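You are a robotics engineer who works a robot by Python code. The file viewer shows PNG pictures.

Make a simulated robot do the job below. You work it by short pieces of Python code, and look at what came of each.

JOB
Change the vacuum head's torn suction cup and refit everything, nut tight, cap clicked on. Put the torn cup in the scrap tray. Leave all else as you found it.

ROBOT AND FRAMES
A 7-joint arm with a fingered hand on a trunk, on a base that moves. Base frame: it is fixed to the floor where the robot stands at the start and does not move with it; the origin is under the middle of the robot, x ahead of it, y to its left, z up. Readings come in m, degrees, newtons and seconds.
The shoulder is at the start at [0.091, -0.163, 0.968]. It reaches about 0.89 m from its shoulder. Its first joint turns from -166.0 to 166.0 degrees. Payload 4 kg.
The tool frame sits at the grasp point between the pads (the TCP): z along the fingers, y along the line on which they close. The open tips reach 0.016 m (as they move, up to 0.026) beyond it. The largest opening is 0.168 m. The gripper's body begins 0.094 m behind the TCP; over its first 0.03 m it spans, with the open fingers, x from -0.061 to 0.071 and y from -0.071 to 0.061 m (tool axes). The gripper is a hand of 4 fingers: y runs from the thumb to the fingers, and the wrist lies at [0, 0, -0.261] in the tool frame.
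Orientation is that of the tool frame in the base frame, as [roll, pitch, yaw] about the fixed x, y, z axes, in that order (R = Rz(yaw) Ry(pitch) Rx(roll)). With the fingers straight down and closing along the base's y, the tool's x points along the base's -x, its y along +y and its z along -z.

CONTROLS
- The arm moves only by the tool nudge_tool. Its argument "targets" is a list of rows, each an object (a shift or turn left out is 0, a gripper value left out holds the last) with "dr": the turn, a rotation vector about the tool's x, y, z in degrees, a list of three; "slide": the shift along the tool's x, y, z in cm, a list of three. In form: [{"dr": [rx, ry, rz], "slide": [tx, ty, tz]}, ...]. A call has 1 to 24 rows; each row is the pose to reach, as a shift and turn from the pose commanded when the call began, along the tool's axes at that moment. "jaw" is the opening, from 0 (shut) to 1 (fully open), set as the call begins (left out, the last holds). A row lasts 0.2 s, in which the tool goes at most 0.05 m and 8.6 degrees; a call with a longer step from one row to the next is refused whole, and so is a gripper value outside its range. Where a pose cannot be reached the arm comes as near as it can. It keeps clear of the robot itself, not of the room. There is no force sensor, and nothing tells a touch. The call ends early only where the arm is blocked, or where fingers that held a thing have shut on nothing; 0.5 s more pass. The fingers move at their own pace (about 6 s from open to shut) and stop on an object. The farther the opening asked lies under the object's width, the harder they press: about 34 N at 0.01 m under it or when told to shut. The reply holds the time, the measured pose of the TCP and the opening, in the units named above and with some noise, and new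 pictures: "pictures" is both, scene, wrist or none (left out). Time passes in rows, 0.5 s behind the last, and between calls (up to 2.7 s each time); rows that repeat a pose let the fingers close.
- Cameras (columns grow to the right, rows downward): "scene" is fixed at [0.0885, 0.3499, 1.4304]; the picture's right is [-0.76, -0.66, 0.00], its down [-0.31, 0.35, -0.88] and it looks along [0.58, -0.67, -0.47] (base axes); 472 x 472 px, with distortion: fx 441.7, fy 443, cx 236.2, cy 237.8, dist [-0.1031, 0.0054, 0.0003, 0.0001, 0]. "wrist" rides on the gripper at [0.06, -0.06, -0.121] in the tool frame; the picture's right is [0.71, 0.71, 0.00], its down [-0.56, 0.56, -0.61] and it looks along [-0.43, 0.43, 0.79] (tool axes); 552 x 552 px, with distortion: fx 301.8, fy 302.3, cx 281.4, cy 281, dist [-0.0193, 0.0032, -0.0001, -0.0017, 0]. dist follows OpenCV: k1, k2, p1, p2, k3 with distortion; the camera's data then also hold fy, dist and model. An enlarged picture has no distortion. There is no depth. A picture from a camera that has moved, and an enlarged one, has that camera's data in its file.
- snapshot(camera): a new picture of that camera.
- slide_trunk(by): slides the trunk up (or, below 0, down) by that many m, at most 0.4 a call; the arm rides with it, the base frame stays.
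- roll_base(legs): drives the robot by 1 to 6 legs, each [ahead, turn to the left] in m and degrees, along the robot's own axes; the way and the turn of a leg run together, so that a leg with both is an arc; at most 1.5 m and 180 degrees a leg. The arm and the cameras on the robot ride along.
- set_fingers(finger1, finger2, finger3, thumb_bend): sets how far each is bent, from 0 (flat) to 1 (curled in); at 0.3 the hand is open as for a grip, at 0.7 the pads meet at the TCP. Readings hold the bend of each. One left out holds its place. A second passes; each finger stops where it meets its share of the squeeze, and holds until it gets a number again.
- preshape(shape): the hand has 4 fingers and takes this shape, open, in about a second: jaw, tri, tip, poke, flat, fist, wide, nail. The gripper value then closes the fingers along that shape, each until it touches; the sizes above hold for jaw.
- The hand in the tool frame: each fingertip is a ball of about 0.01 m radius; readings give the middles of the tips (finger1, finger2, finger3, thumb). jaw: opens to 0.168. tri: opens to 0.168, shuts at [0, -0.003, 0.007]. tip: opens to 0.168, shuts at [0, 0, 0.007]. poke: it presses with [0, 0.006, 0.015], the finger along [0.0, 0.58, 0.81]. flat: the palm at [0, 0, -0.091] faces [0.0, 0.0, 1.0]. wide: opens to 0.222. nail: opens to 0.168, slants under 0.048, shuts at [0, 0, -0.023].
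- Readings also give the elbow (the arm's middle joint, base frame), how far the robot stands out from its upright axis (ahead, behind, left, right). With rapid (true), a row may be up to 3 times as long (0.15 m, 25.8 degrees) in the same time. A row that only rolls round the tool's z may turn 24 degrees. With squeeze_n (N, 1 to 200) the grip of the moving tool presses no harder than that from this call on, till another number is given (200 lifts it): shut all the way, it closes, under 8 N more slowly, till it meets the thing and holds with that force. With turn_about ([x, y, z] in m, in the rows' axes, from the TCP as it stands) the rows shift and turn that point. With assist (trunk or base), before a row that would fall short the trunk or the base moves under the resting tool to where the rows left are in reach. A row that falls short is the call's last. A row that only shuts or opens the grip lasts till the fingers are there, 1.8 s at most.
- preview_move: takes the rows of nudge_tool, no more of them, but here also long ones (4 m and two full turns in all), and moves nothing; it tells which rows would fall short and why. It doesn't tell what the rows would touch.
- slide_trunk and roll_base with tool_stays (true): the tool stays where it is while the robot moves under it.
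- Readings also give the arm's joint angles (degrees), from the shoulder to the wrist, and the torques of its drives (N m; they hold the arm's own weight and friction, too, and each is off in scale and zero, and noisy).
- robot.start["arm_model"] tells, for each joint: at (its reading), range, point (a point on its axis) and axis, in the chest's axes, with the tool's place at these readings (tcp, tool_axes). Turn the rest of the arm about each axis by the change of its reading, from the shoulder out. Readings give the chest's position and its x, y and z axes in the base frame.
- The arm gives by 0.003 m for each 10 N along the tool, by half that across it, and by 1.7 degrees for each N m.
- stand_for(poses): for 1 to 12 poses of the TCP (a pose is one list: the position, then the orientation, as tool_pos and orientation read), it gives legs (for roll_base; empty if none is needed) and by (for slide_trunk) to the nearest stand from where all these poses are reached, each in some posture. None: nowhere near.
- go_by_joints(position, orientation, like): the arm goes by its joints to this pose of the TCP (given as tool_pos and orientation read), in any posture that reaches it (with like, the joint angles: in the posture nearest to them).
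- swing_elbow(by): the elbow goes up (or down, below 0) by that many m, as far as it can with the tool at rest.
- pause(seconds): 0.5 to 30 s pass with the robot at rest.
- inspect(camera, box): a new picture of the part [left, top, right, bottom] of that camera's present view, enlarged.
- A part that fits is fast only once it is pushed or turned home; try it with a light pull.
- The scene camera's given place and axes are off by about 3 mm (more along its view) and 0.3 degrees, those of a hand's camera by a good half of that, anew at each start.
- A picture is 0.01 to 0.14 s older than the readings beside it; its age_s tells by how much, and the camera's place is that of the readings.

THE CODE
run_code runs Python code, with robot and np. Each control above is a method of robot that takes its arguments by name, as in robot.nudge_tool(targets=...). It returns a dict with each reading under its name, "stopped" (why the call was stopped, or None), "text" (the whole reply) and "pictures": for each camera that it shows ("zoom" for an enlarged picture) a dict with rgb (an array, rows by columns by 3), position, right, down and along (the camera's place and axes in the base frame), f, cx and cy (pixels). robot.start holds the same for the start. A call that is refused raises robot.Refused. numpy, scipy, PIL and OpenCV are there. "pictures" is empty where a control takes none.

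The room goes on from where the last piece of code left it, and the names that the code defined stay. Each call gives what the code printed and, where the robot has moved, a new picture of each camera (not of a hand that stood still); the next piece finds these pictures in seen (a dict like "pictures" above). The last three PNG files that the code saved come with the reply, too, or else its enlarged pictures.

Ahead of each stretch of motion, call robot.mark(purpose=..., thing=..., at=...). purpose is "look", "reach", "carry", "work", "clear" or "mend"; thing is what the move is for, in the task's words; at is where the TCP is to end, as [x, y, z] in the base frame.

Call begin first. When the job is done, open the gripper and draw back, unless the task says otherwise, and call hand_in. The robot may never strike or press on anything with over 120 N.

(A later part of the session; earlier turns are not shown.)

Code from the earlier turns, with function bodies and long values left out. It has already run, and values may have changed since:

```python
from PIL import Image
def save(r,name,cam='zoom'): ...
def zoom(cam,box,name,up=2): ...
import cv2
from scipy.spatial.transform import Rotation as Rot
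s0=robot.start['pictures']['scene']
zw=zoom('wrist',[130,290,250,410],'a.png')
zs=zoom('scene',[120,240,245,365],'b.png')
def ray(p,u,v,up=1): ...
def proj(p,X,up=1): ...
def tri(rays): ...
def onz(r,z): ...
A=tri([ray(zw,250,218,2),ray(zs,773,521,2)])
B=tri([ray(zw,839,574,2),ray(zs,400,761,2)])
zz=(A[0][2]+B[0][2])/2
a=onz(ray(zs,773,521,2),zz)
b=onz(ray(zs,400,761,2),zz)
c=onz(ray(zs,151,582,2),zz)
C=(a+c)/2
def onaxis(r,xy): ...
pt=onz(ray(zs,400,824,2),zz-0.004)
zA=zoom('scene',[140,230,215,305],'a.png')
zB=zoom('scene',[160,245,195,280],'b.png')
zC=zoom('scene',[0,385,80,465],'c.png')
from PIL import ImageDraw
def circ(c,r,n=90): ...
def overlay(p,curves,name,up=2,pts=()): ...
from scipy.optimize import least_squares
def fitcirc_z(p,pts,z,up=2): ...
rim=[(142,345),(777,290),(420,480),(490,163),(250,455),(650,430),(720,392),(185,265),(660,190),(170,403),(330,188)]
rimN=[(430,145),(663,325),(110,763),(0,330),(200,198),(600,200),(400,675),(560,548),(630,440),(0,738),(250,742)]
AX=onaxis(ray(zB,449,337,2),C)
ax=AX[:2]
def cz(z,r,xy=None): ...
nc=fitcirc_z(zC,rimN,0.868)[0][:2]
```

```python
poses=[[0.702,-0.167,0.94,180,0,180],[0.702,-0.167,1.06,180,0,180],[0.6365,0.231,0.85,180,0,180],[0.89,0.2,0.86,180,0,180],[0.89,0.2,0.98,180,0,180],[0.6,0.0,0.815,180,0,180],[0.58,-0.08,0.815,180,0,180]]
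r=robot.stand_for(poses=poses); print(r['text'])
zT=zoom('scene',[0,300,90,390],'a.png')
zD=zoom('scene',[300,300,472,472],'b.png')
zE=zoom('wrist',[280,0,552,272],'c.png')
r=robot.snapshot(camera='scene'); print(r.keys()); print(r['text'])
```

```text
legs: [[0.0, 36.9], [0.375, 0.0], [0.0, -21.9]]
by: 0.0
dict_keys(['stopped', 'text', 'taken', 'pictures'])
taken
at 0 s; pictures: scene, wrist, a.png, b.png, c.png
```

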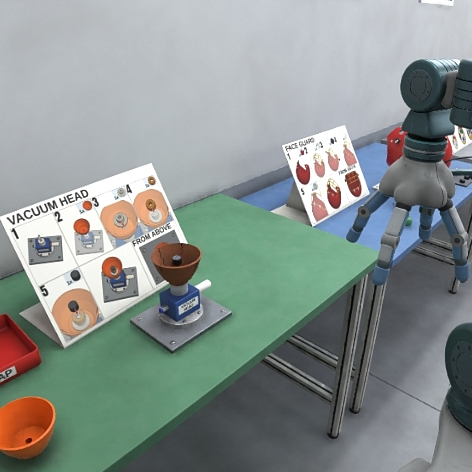

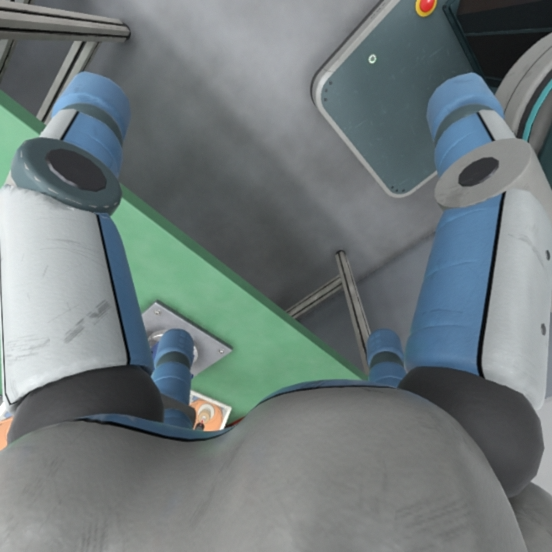

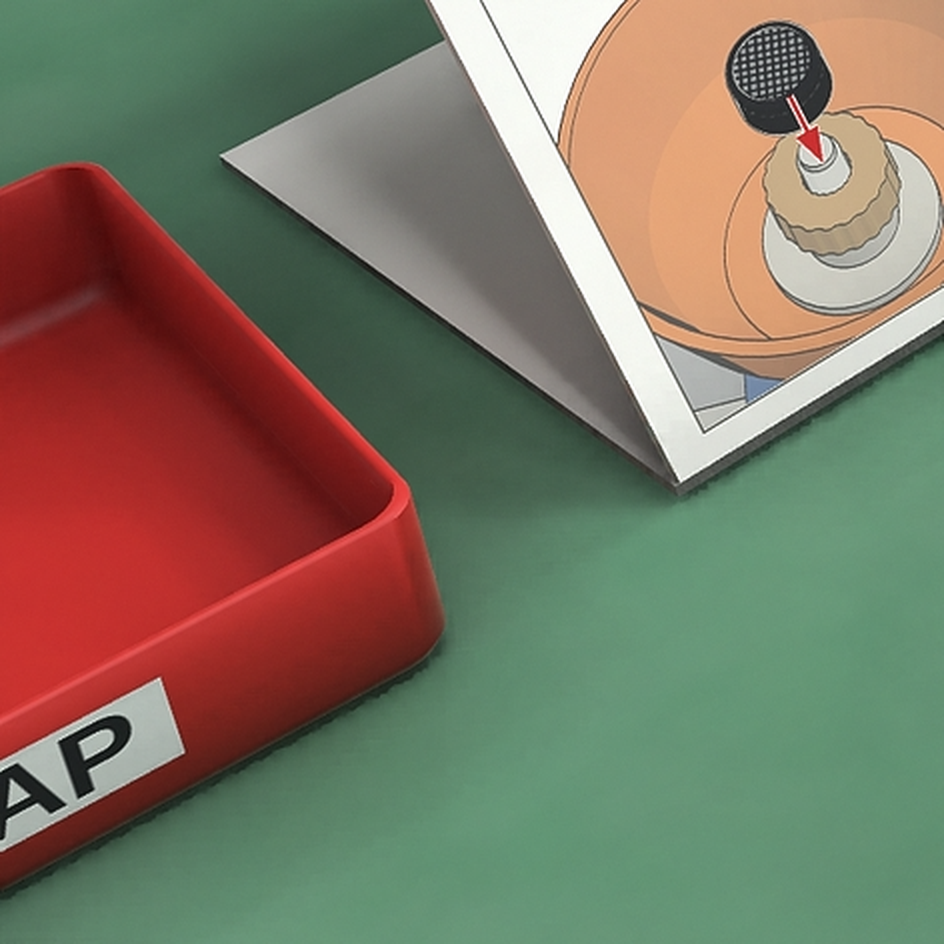

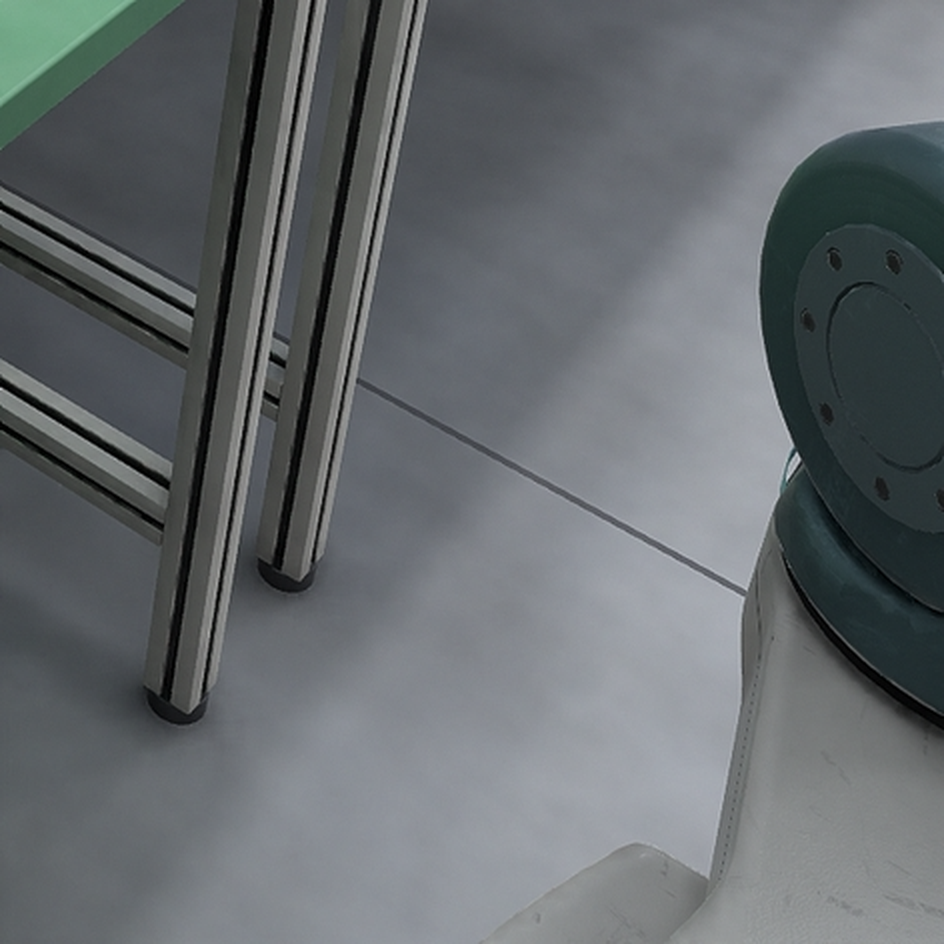

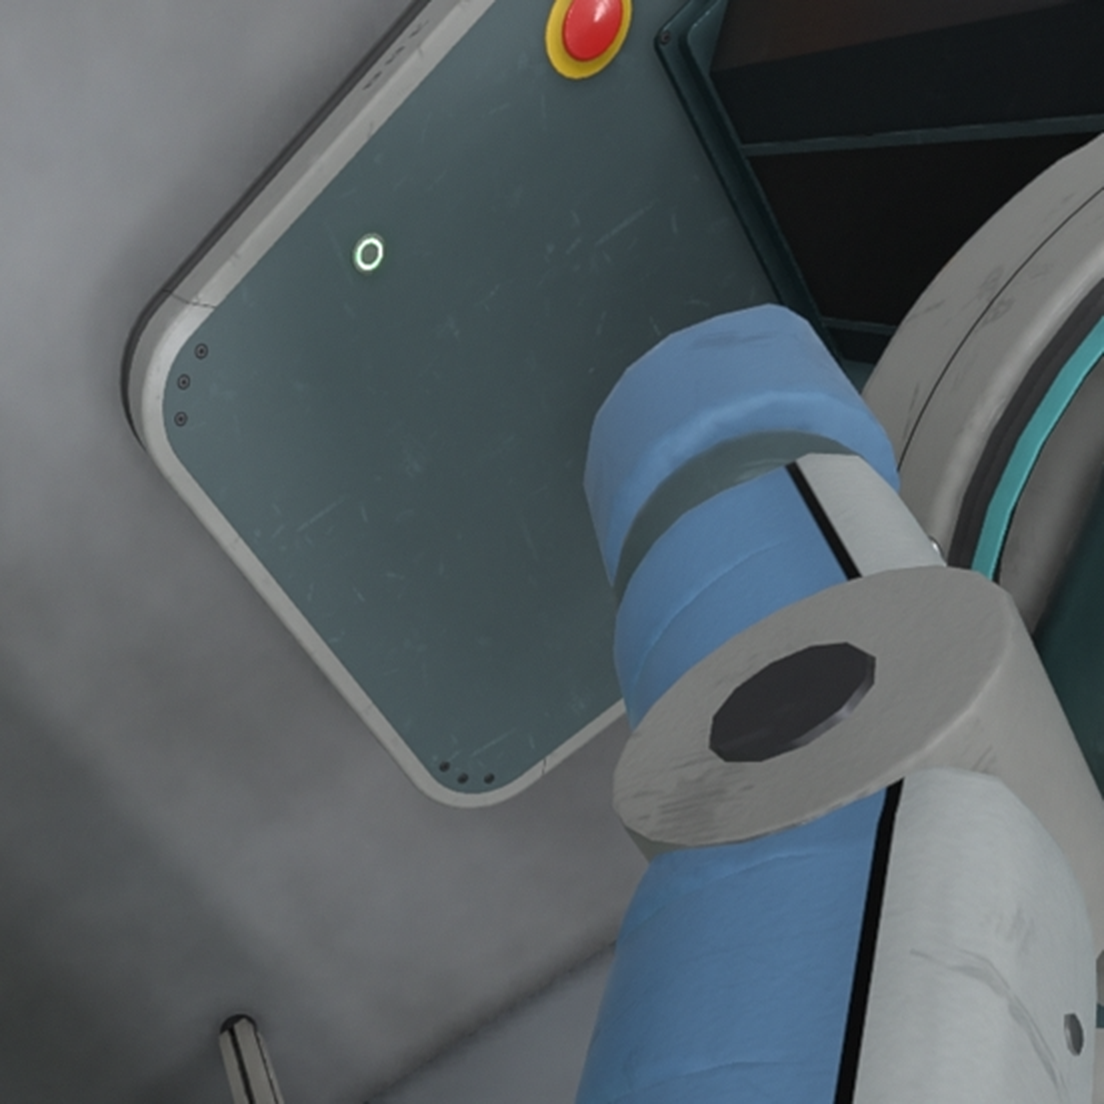

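```python
AM=robot.start['arm_model']
def fk(q,chest_p,chest_axes):
    Rm=np.eye(3); t=np.zeros(3); pts=[]
    for i in range(7):
        a=np.array(AM['axis'][i]); a/=np.linalg.norm(a); p=np.array(AM['point'][i])
        pts.append(Rm@p+t)
        Ri=Rot.from_rotvec(a*np.radians(q[i]-AM['at'][i])).as_matrix()
        t=Rm@(p-Ri@p)+t; Rm=Rm@Ri
    Cx=np.array(chest_axes).T
    return np.array(chest_p)+Cx@(Rm@np.array(AM['tcp'])+t), Cx@Rm@np.array(AM['tool_axes']).T, [np.array(chest_p)+Cx@p for p in pts]
def Rdown(psi):  # psi: turn about base z (ccw from above) from the start orientation
    return Rot.from_euler('z',psi,degrees=True).as_matrix()@np.diag([-1.,1,-1])
cmd={'p':np.array([0.286,-0.288,1.0823]),'psi':0.0}
def row(p,psi):
    R0=Rdown(cmd['psi'])
    return {'slide':[float(x) for x in R0.T@(np.array(p)-cmd['p'])*100],'dr':[0.,0.,float(-(psi-cmd['psi']))]}
for dx in (0.2,):
    s=np.array([dx,0,0])
    for name,path in [('head',[[0.702,-0.167,1.05],[0.702,-0.167,0.945]]),
                      ('tray',[[0.702,-0.167,1.04],[0.72,0.05,1.0],[0.88,0.2,0.94],[0.88,0.2,0.86],[0.88,0.2,0.94],[0.6365,0.231,0.94],[0.6365,0.231,0.85],[0.702,-0.167,1.04]]),
                      ('park',[[0.702,-0.167,1.02],[0.6,0.0,0.95],[0.6,0,0.82],[0.57,-0.08,0.82]])]:
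        r=robot.preview_move(targets=[row(np.array(p)-s,0) for p in path]); print(name,r['text'],'\n')
tp=onz(ray(zT,440,642,2),0.803);print('tray corner',tp,onaxis(ray(zT,410,490,2),tp))
h=onaxis(ray(zT,410,490,2),tp)[2]
print(onz(ray(zT,92,165,2),h),onz(ray(zT,0,722,2),h),onz(ray(zT,0,892,2),0.803))
print('card top corners', onz(ray(s0,64,348),0.803), onz(ray(zT,220,157,2),0.803))
```

```text
head every row is in reach
fingertips at the last pose, as now bent (base frame): [[0.409, -0.167, 0.938], [0.502, -0.074, 0.938], [0.595, -0.167, 0.938], [0.502, -0.26, 0.938]] 

tray every row is in reach
fingertips at the last pose, as now bent (base frame): [[0.409, -0.167, 1.033], [0.502, -0.074, 1.033], [0.595, -0.167, 1.033], [0.502, -0.26, 1.033]] 

park every row is in reach
fingertips at the last pose, as now bent (base frame): [[0.277, -0.08, 0.813], [0.37, 0.013, 0.813], [0.463, -0.08, 0.813], [0.37, -0.173, 0.813]] 

tray corner [0.8097 0.1198 0.803 ] [0.809  0.1176 0.8428]
[0.9635 0.1131 0.8428] [0.8066 0.1988 0.8428] [0.8101 0.2075 0.803 ]
card top corners [0.8152 0.0638 0.803 ] [1.0027 0.0757 0.803 ]
at 0 s; pictures: scene, wrist
```

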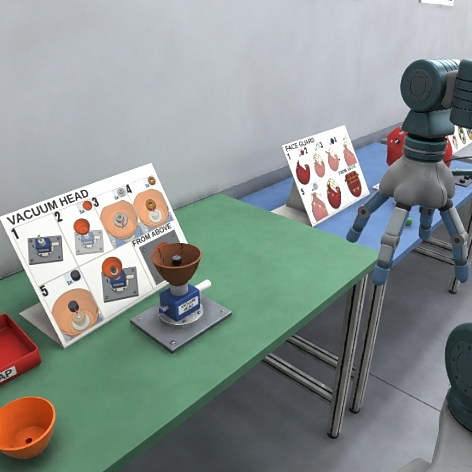

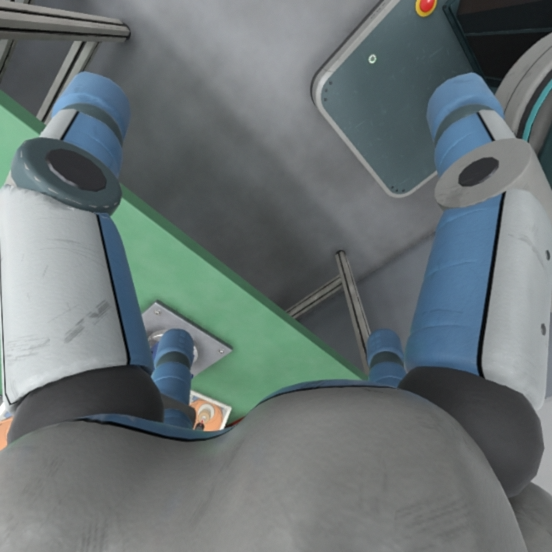

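```python
robot.mark(purpose='reach',thing="vacuum head's cap",at=[0.486,-0.288,1.082])
r=robot.roll_base(legs=[[0.2,0]]); print(r['text']); last=r
```

```text
clock: 1.6
tool_pos: [0.4852, -0.2879, 1.0833]
orientation: [180.0, 0.1, 179.9]
width: 0.1678
shape: jaw
bend: [0.3, 0.3, 0.3, 0.3]
fingertips: [[0.0922, -0.0006, 0.0075], [0.0, 0.0928, 0.0067], [-0.0923, 0.0003, 0.0079], [0.0003, -0.0929, 0.0065]]
joint angles: [79.0, -39.7, -19.2, 109.2, -20.4, 90.0, -108.8]
joint torques: [-0.13, -0.52, -4.27, -6.84, -0.08, -0.08, 0.16]
elbow: [0.2508, -0.1288, 1.3062]
trunk travel left (down, up): [-0.532, 0.058]
robot x, y, heading: [0.2008, -0.0019, 0.1]
stands out: [0.39, 0.255, 0.267, 0.393]
chest position: [0.199, 0.0, 1.0476]
chest axes: [[1.0, 0.0, 0.0007], [0.0, 1.0, 0.0], [-0.0007, 0.0, 1.0]]
at 2 s; pictures: scene, wrist
```

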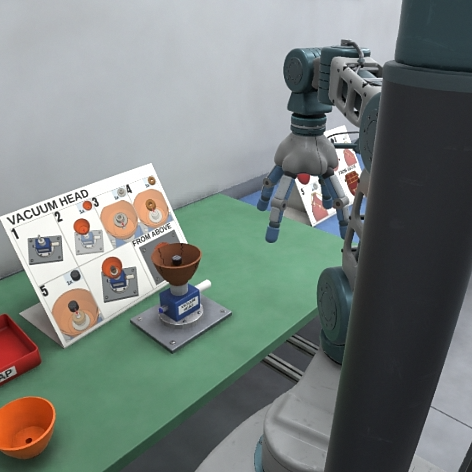

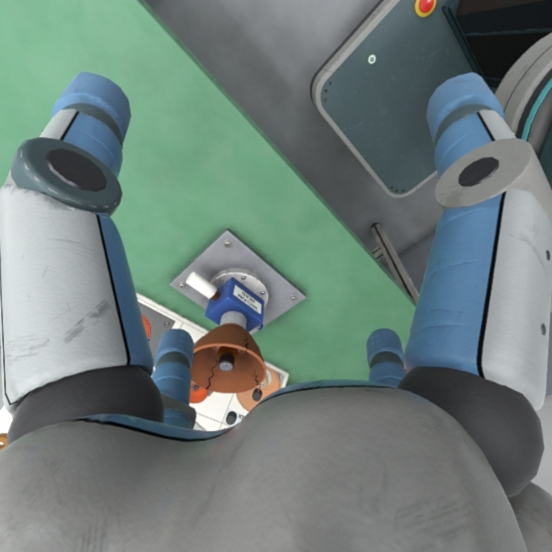

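```python
w1=zoom('wrist',[185,320,275,410],'a.png')
w1b=zoom('wrist',[160,215,320,375],'b.png')
print({k:v for k,v in w1.items() if k!='rgb'})
print({k:v for k,v in w1b.items() if k!='rgb'})
overlay(w1,[cz(0.9643,0.0085),cz(0.970,0.0525),cz(0.950,0.0138)],'c.png')
```

```text
{'position': array([ 0.4242, -0.3478,  1.2037]), 'right': array([-0.7069,  0.7073, -0.0011]), 'down': array([0.5575, 0.558 , 0.6146]), 'along': array([ 0.4353,  0.4339, -0.7889]), 'f': 1843.0, 'cx': 590.3, 'cy': -237.9, 'age_s': 0.072}
{'position': array([ 0.4242, -0.3478,  1.2037]), 'right': array([-0.7069,  0.7073, -0.0011]), 'down': array([0.5575, 0.558 , 0.6146]), 'along': array([ 0.4353,  0.4339, -0.7889]), 'f': 1038.0, 'cx': 418.6, 'cy': 227.5, 'age_s': 0.072}
at 2 s; pictures: a.png, b.png, c.png
```

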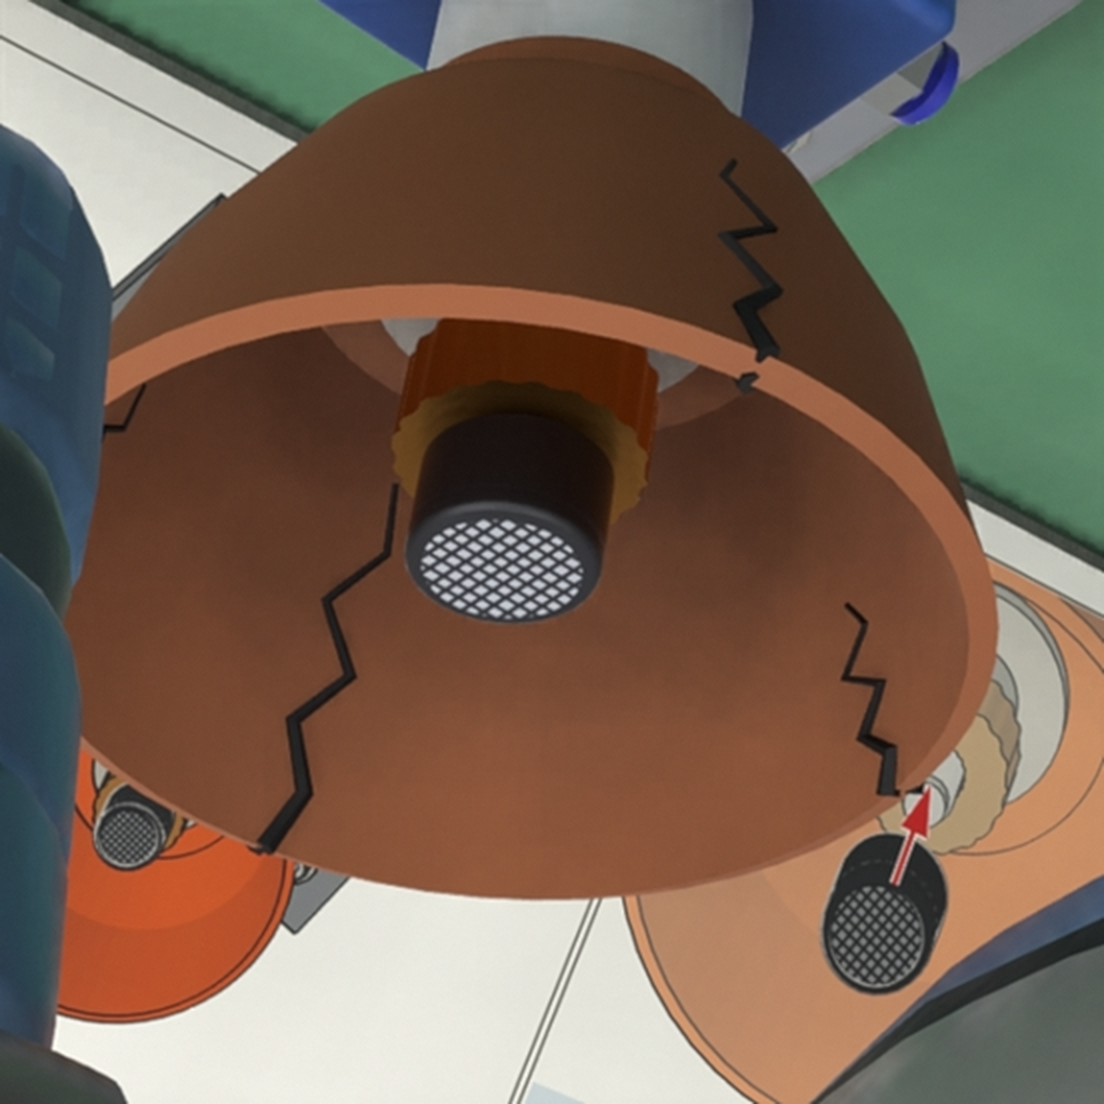

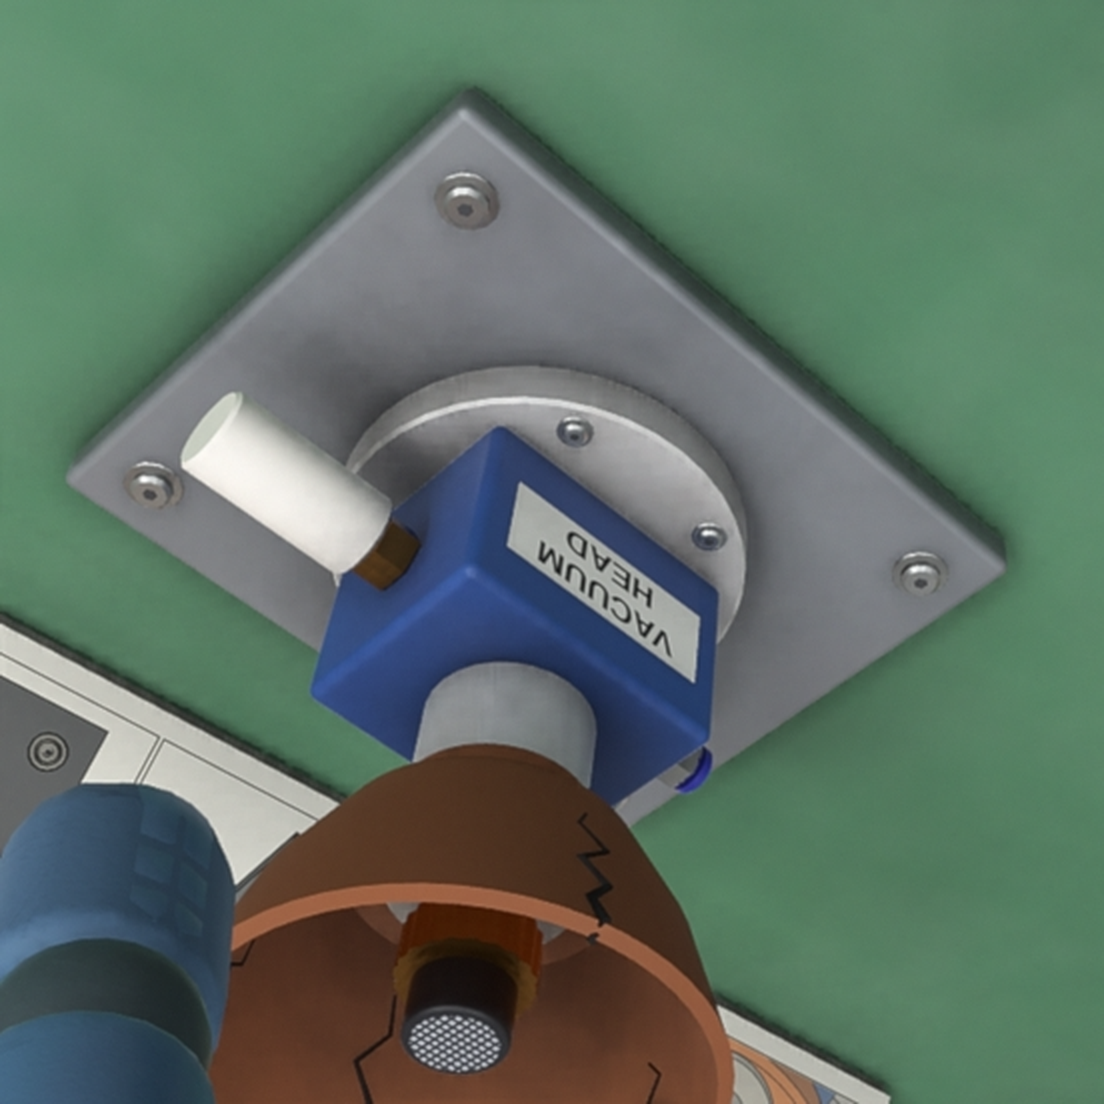

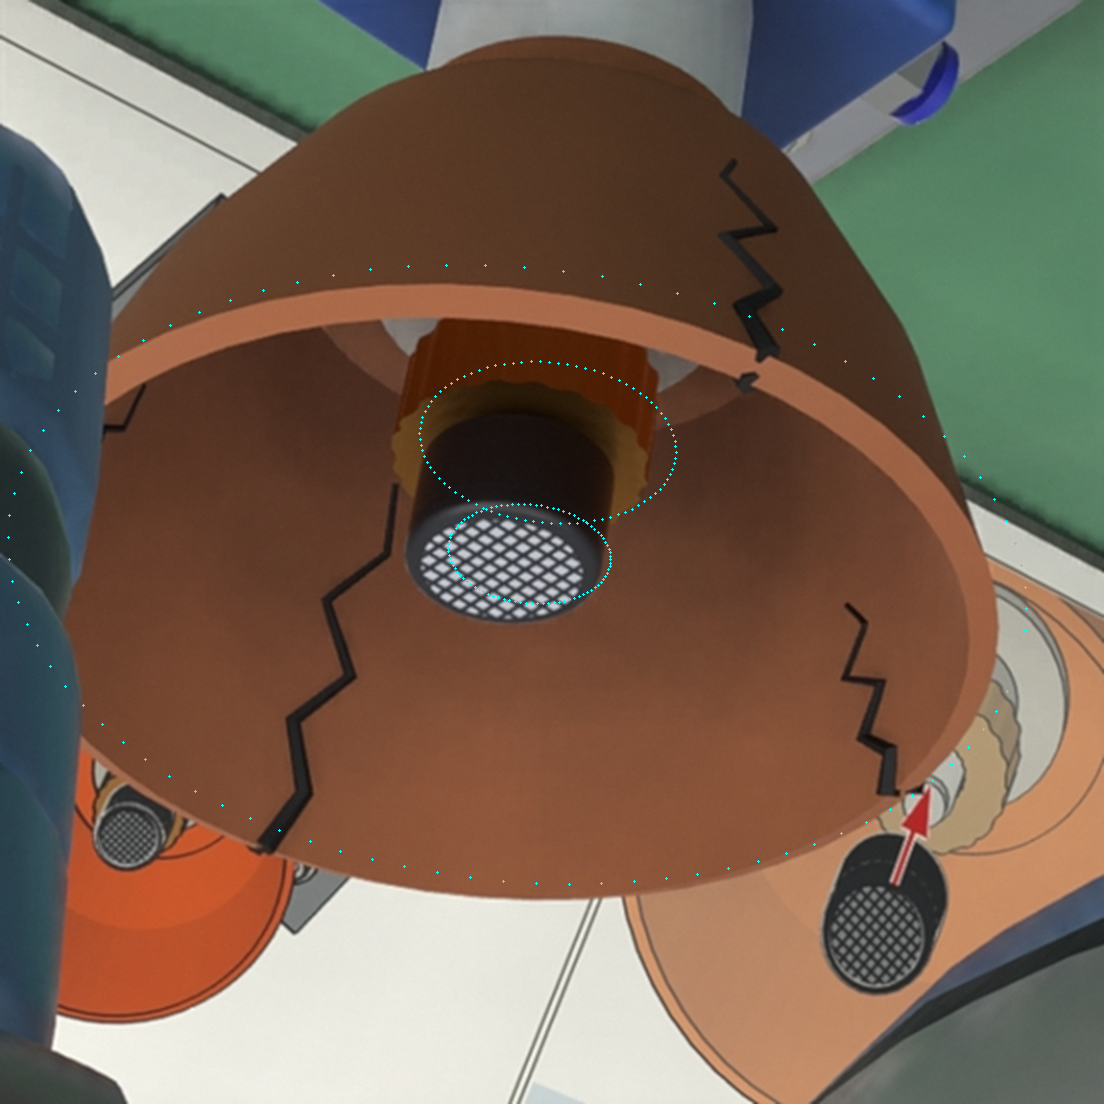

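```python
print(tri([ray(w1,502,569,2),ray(zB,449,337,2)]))
cmd['p']=np.array([0.4855,-0.288,1.0826])
LOG=[]
def brief(r):
    print('t',r.get('clock'),'stop',r['stopped'],'| pos',r['tool_pos'],'ori',r['orientation'],'w',r['width'],r['shape'])
    print('  cmd',cmd['p'],round(cmd['psi'],1),'bend',r['bend'],'tips',np.array(r['fingertips']).tolist())
    print('  q',r['joint angles'],'tau',r['joint torques'],'chest z',r['chest position'][2])
def send(poses,show=True,**kw):
    global last
    rows=[row(p,psi) for p,psi in poses]
    r=robot.nudge_tool(targets=rows,**kw); last=r
    cmd['p']=np.array(poses[-1][0],float); cmd['psi']=float(poses[-1][1])
    LOG.append((cmd['p'].copy(),cmd['psi'],{k:v for k,v in r.items() if k!='pictures'}))
    if r['stopped']: print('STOPPED:',r['text'])
    elif show: brief(r)
    return r
def smooth_path(vias,rad=0.03):
    # polyline with rounded corners, densely sampled
    V=[np.array(v,float) for v in vias]; out=[V[0]]
    for i in range(1,len(V)-1):
        a,b,c=V[i-1],V[i],V[i+1]; la=np.linalg.norm(b-a); lc=np.linalg.norm(c-b)
        ra=min(rad,la*(0.5 if i>1 else 0.9)); rc=min(rad,lc*(0.5 if i<len(V)-2 else 0.9))
        p0=b+(a-b)/la*ra; p2=b+(c-b)/lc*rc
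        for t in np.linspace(0,1,12): out.append((1-t)**2*p0+2*t*(1-t)*b+t*t*p2)
    out.append(V[-1]); return np.array(out)
def plan(vias,psi=None,n=None,step=0.035,rad=0.03,turn=(0,1)):
    P=smooth_path([cmd['p']]+list(vias),rad); s=np.r_[0,np.cumsum(np.linalg.norm(np.diff(P,axis=0),axis=1))]
    psi=cmd['psi'] if psi is None else psi
    dpsi=psi-cmd['psi']
    if n is None: n=int(max(2,np.ceil(s[-1]/step*1.3),np.ceil(abs(dpsi)/8.0*1.3/(turn[1]-turn[0]))))
    t=np.arange(1,n+1)/n; a=0.22
    u=np.where(t<a,t*t/(2*a),np.where(t>1-a,(1-a)-(1-t)**2/(2*a),t-a/2))/(1-a)
    return [(np.array([np.interp(x*s[-1],s,P[:,k]) for k in range(3)]),cmd['psi']+dpsi*np.clip((x-turn[0])/(turn[1]-turn[0]),0,1)) for x in u]
def go(vias,psi=None,n=None,step=0.035,rad=0.03,turn=(0,1),**kw):
    ps=plan(vias,psi,n,step,rad,turn)
    for i in range(0,len(ps),24):
        r=send(ps[i:i+24],show=(i+24>=len(ps)),**kw)
        if r['stopped']: break
    return r
robot.mark(purpose='reach',thing="cap",at=[0.704,-0.169,1.005])
r=go([[0.69,-0.177,1.05],[0.704,-0.169,1.005]],n=18,rad=0.05,jaw=0.21)
```

```text
(array([ 0.7044, -0.1686,  0.9641]), [0.0012, 0.0012])
t 5.6 stop None | pos [0.7041, -0.1694, 1.0049] ori [180.0, 0.1, 179.9] w 0.0343 jaw
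  cmd [ 0.704 -0.169  1.005] 0.0 bend [0.62, 0.62, 0.61, 0.62] tips [[0.0277, -0.0007, 0.0073], [0.0003, 0.027, 0.0069], [-0.027, 0.0, 0.0075], [0.0011, -0.0265, 0.0065]]
  q [39.9, -28.7, 0.4, 105.6, -0.1, 74.0, -101.1] tau [0.73, -0.06, -8.62, -7.18, -0.02, -0.08, 0.11] chest z 1.048
at 6 s; pictures: scene, wrist
```

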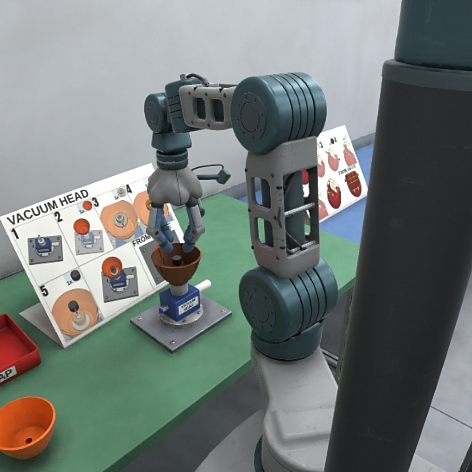

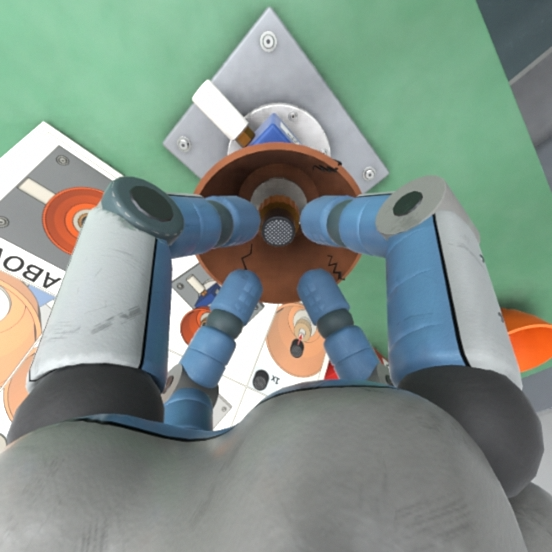

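```python
w2=zoom('wrist',[220,160,340,280],'a.png')
s2=zoom('scene',[132,195,222,285],'b.png')
w2b=zoom('wrist',[140,20,420,300],'c.png')
r2=last
print({k:v for k,v in w2.items() if k!='rgb'})
def Rof(r): return Rot.from_euler('xyz',r['orientation'],degrees=True).as_matrix()
def tipsW(r,usecmd=False):
    if usecmd: return cmd['p']+np.array(r['fingertips'])@Rdown(cmd['psi']).T
    return np.array(r['tool_pos'])+np.array(r['fingertips'])@Rof(r).T
def ball(p,c,rad=0.01,n=50):
    d=c-p['position']; d/=np.linalg.norm(d); a=np.cross(d,[0,0,1.]); a/=np.linalg.norm(a); b=np.cross(d,a); t=np.linspace(0,2*np.pi,n)
    return c+rad*(np.outer(np.cos(t),a)+np.outer(np.sin(t),b))
overlay(s2,[ball(s2,c) for c in tipsW(r2)],'b.png',pts=tipsW(r2))
overlay(w2b,[ball(w2b,c) for c in tipsW(r2)],'c.png',pts=tipsW(r2))
```

```text
{'position': array([ 0.6428, -0.2301,  1.1259]), 'right': array([-0.7065,  0.7077,  0.0003]), 'down': array([0.5589, 0.5578, 0.6135]), 'along': array([ 0.434 ,  0.4336, -0.7897]), 'f': 1383.0, 'cx': 281.7, 'cy': 556.2, 'age_s': 0.078}
at 6 s; pictures: a.png, b.png, c.png
```

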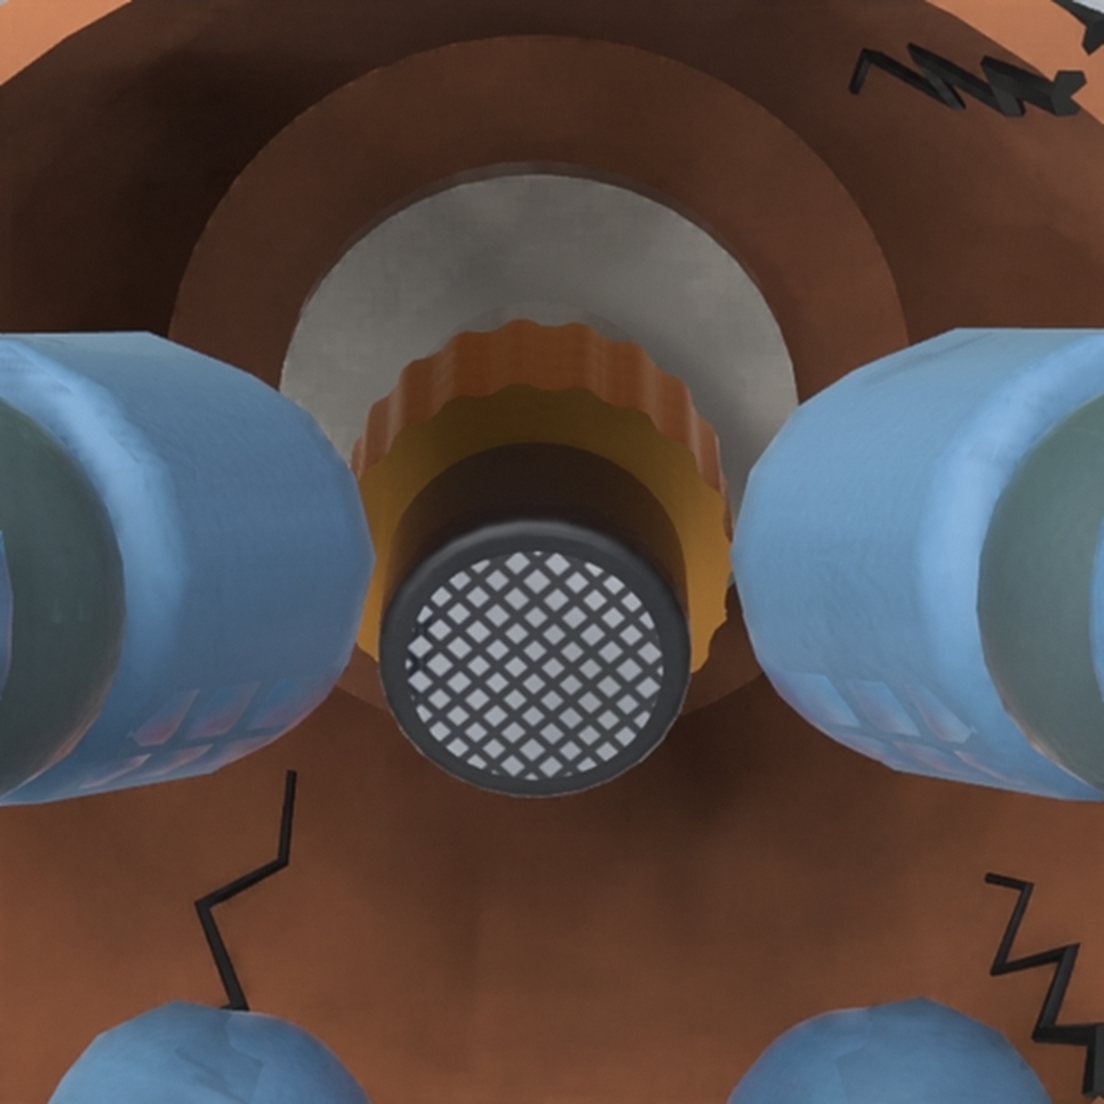

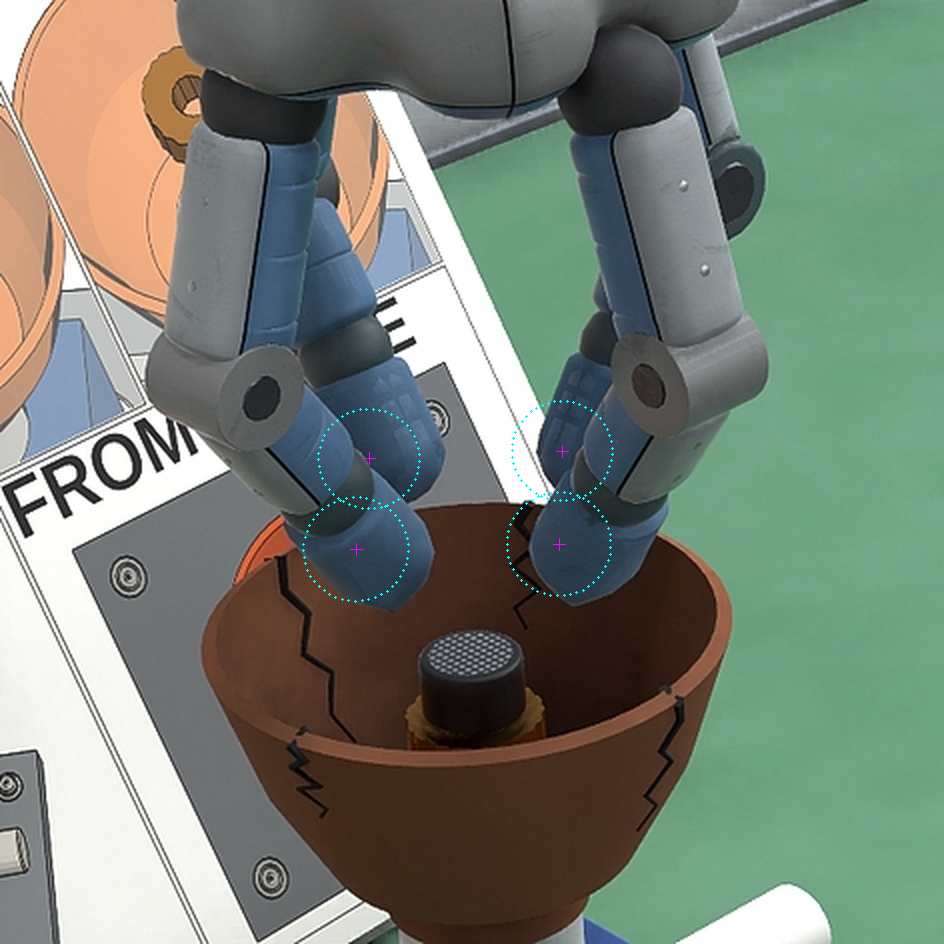

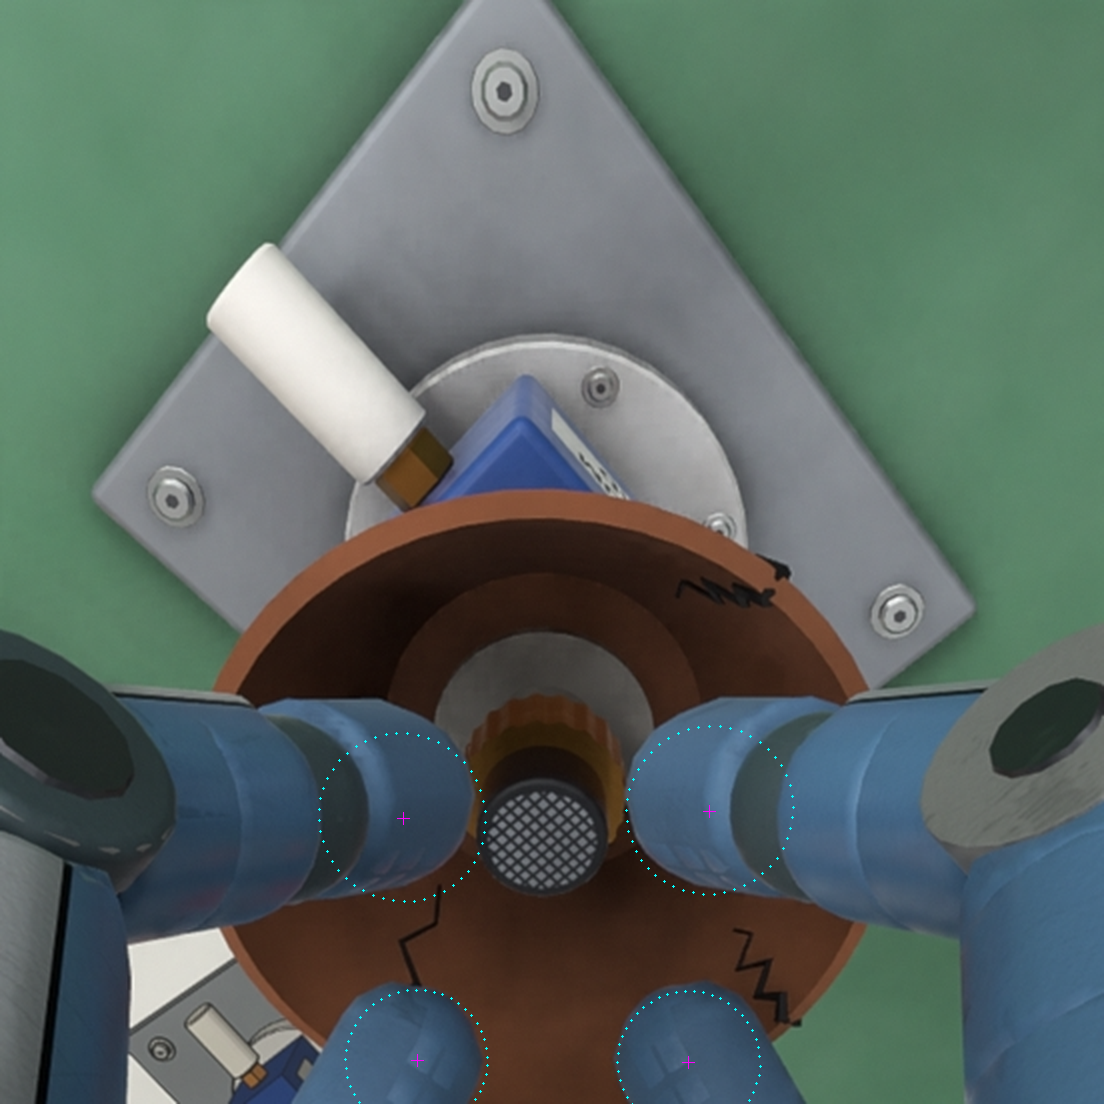

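```python
w2c=zoom('wrist',[90,150,230,290],'a.png')
w2d=zoom('wrist',[330,150,470,290],'b.png')
w2e=zoom('wrist',[150,180,410,440],'c.png')
```

```text
at 6 s; pictures: a.png, b.png, c.png
```

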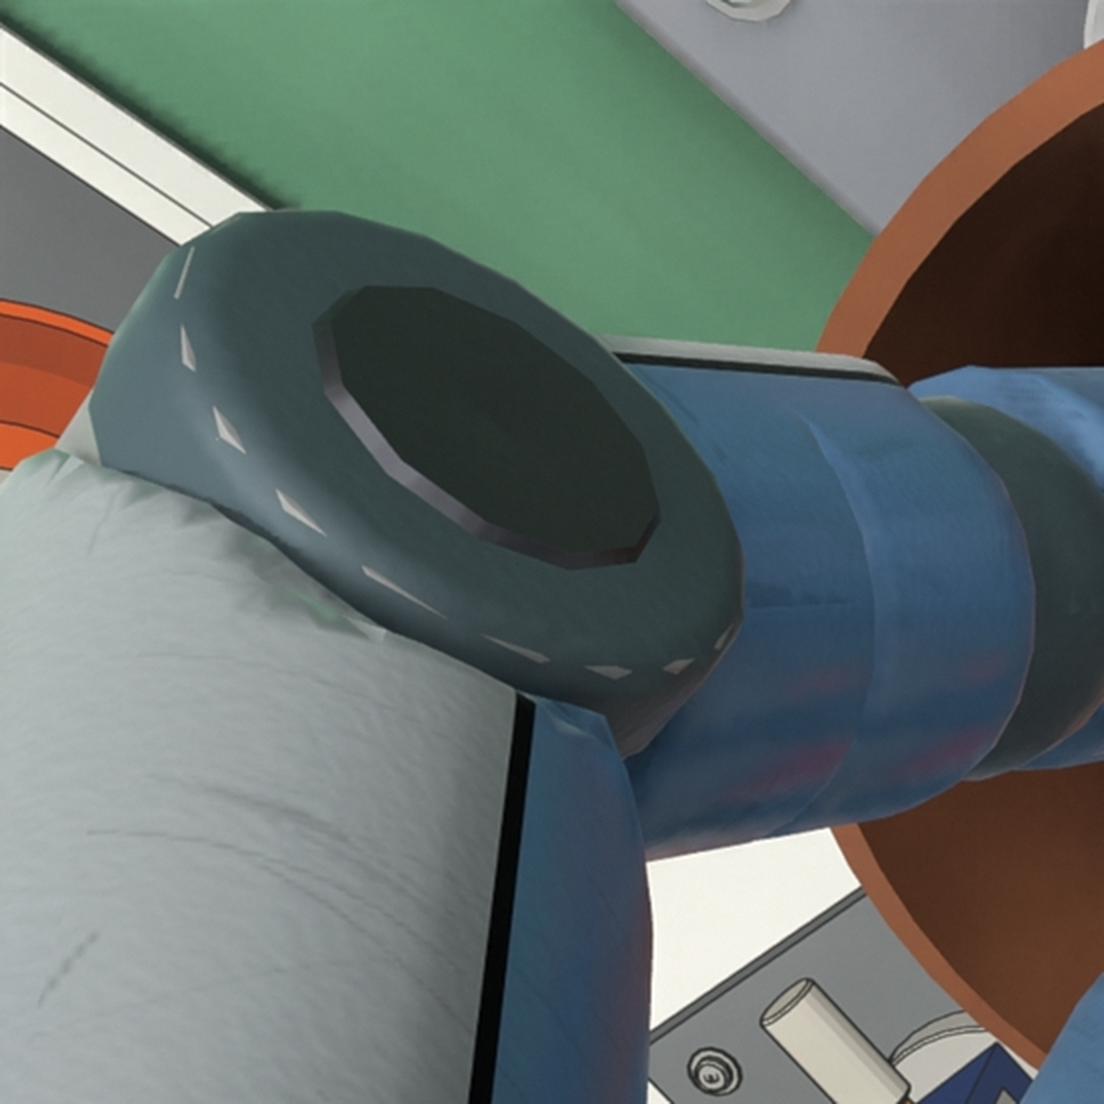

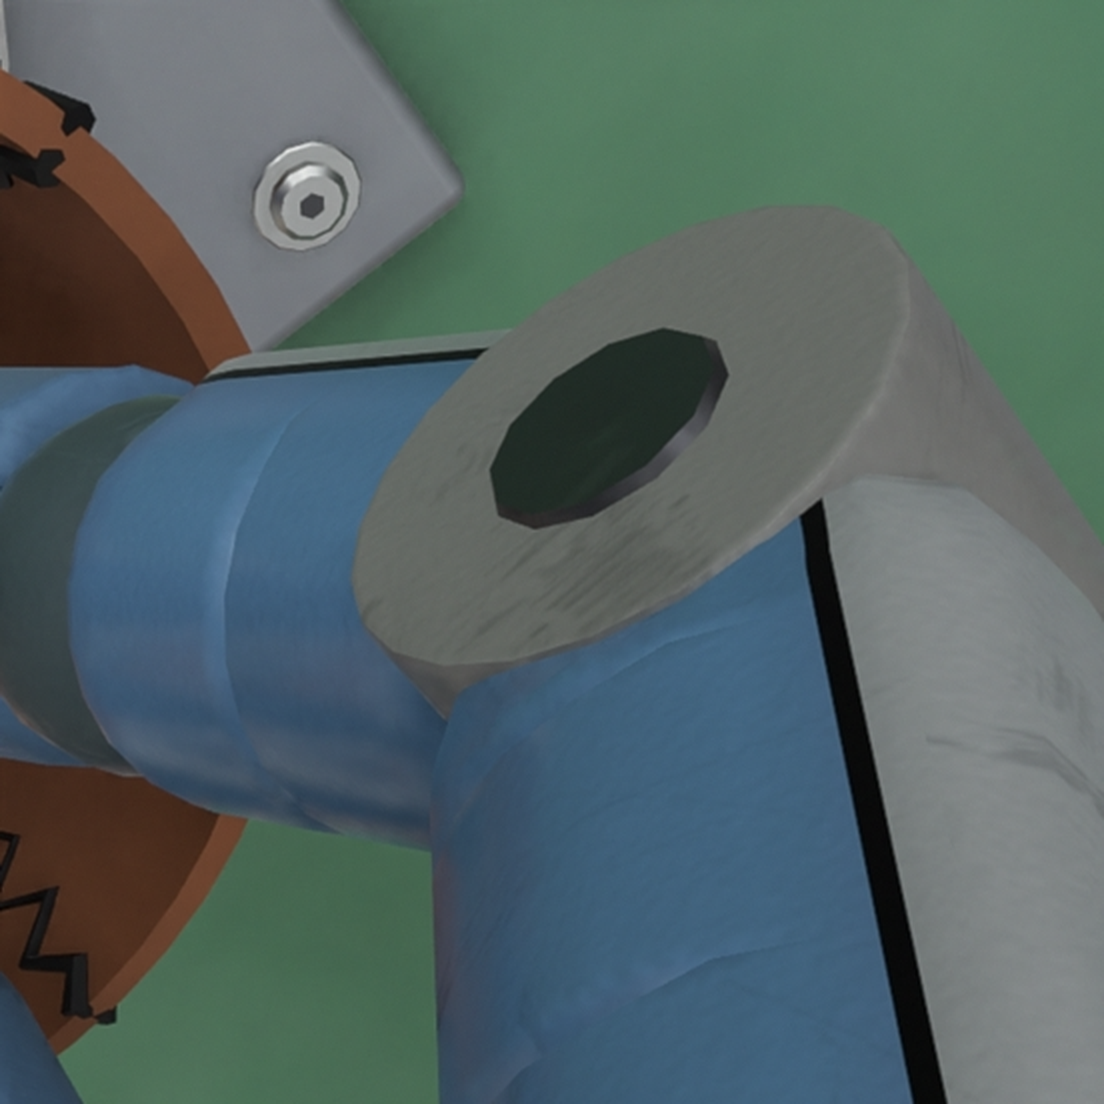

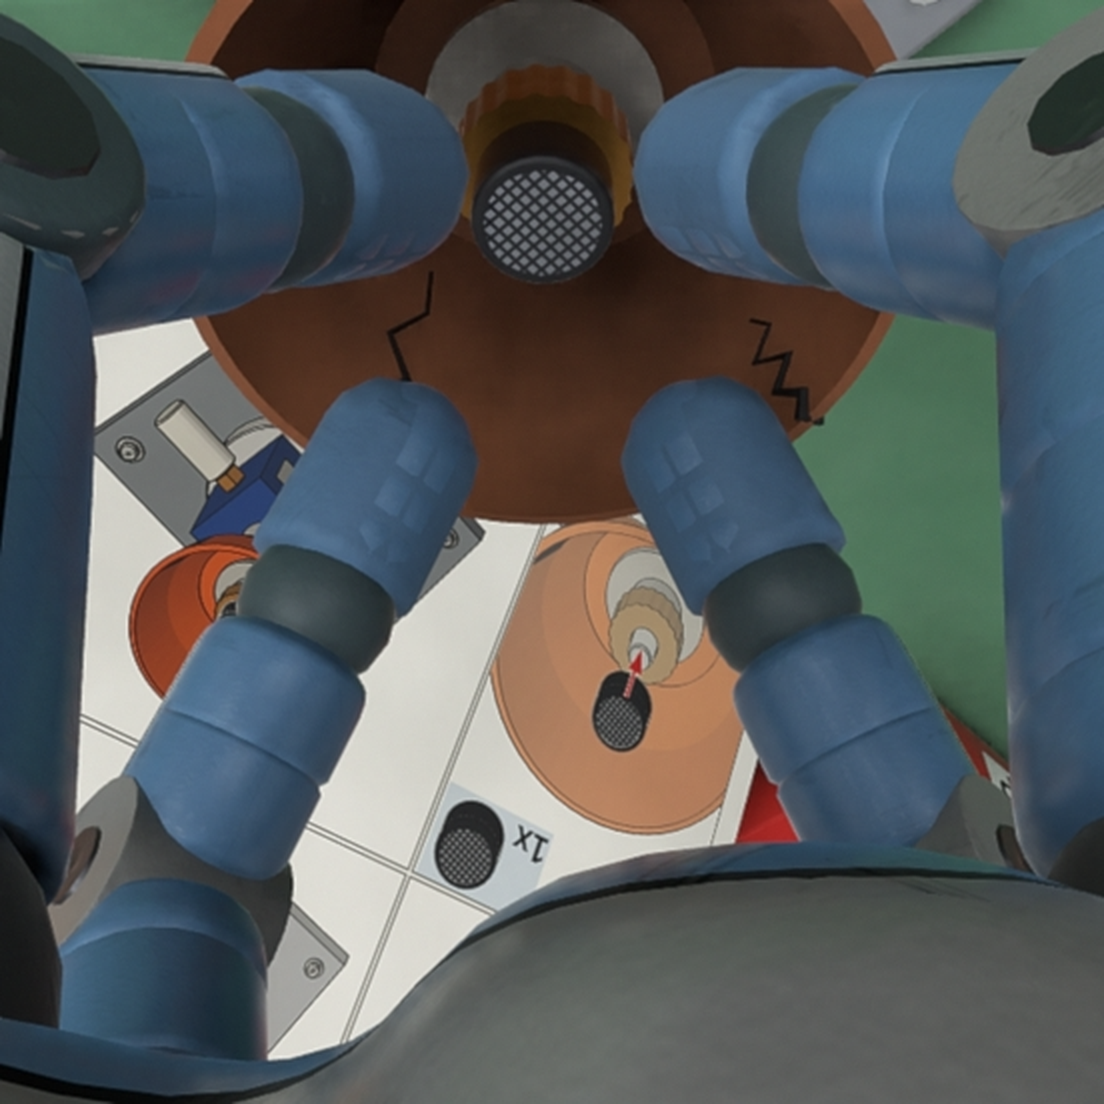

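```python
s2b=zoom('scene',[142,200,212,270],'a.png')
w2f=zoom('wrist',[20,140,160,280],'b.png')
```

```text
at 6 s; pictures: a.png, b.png
```

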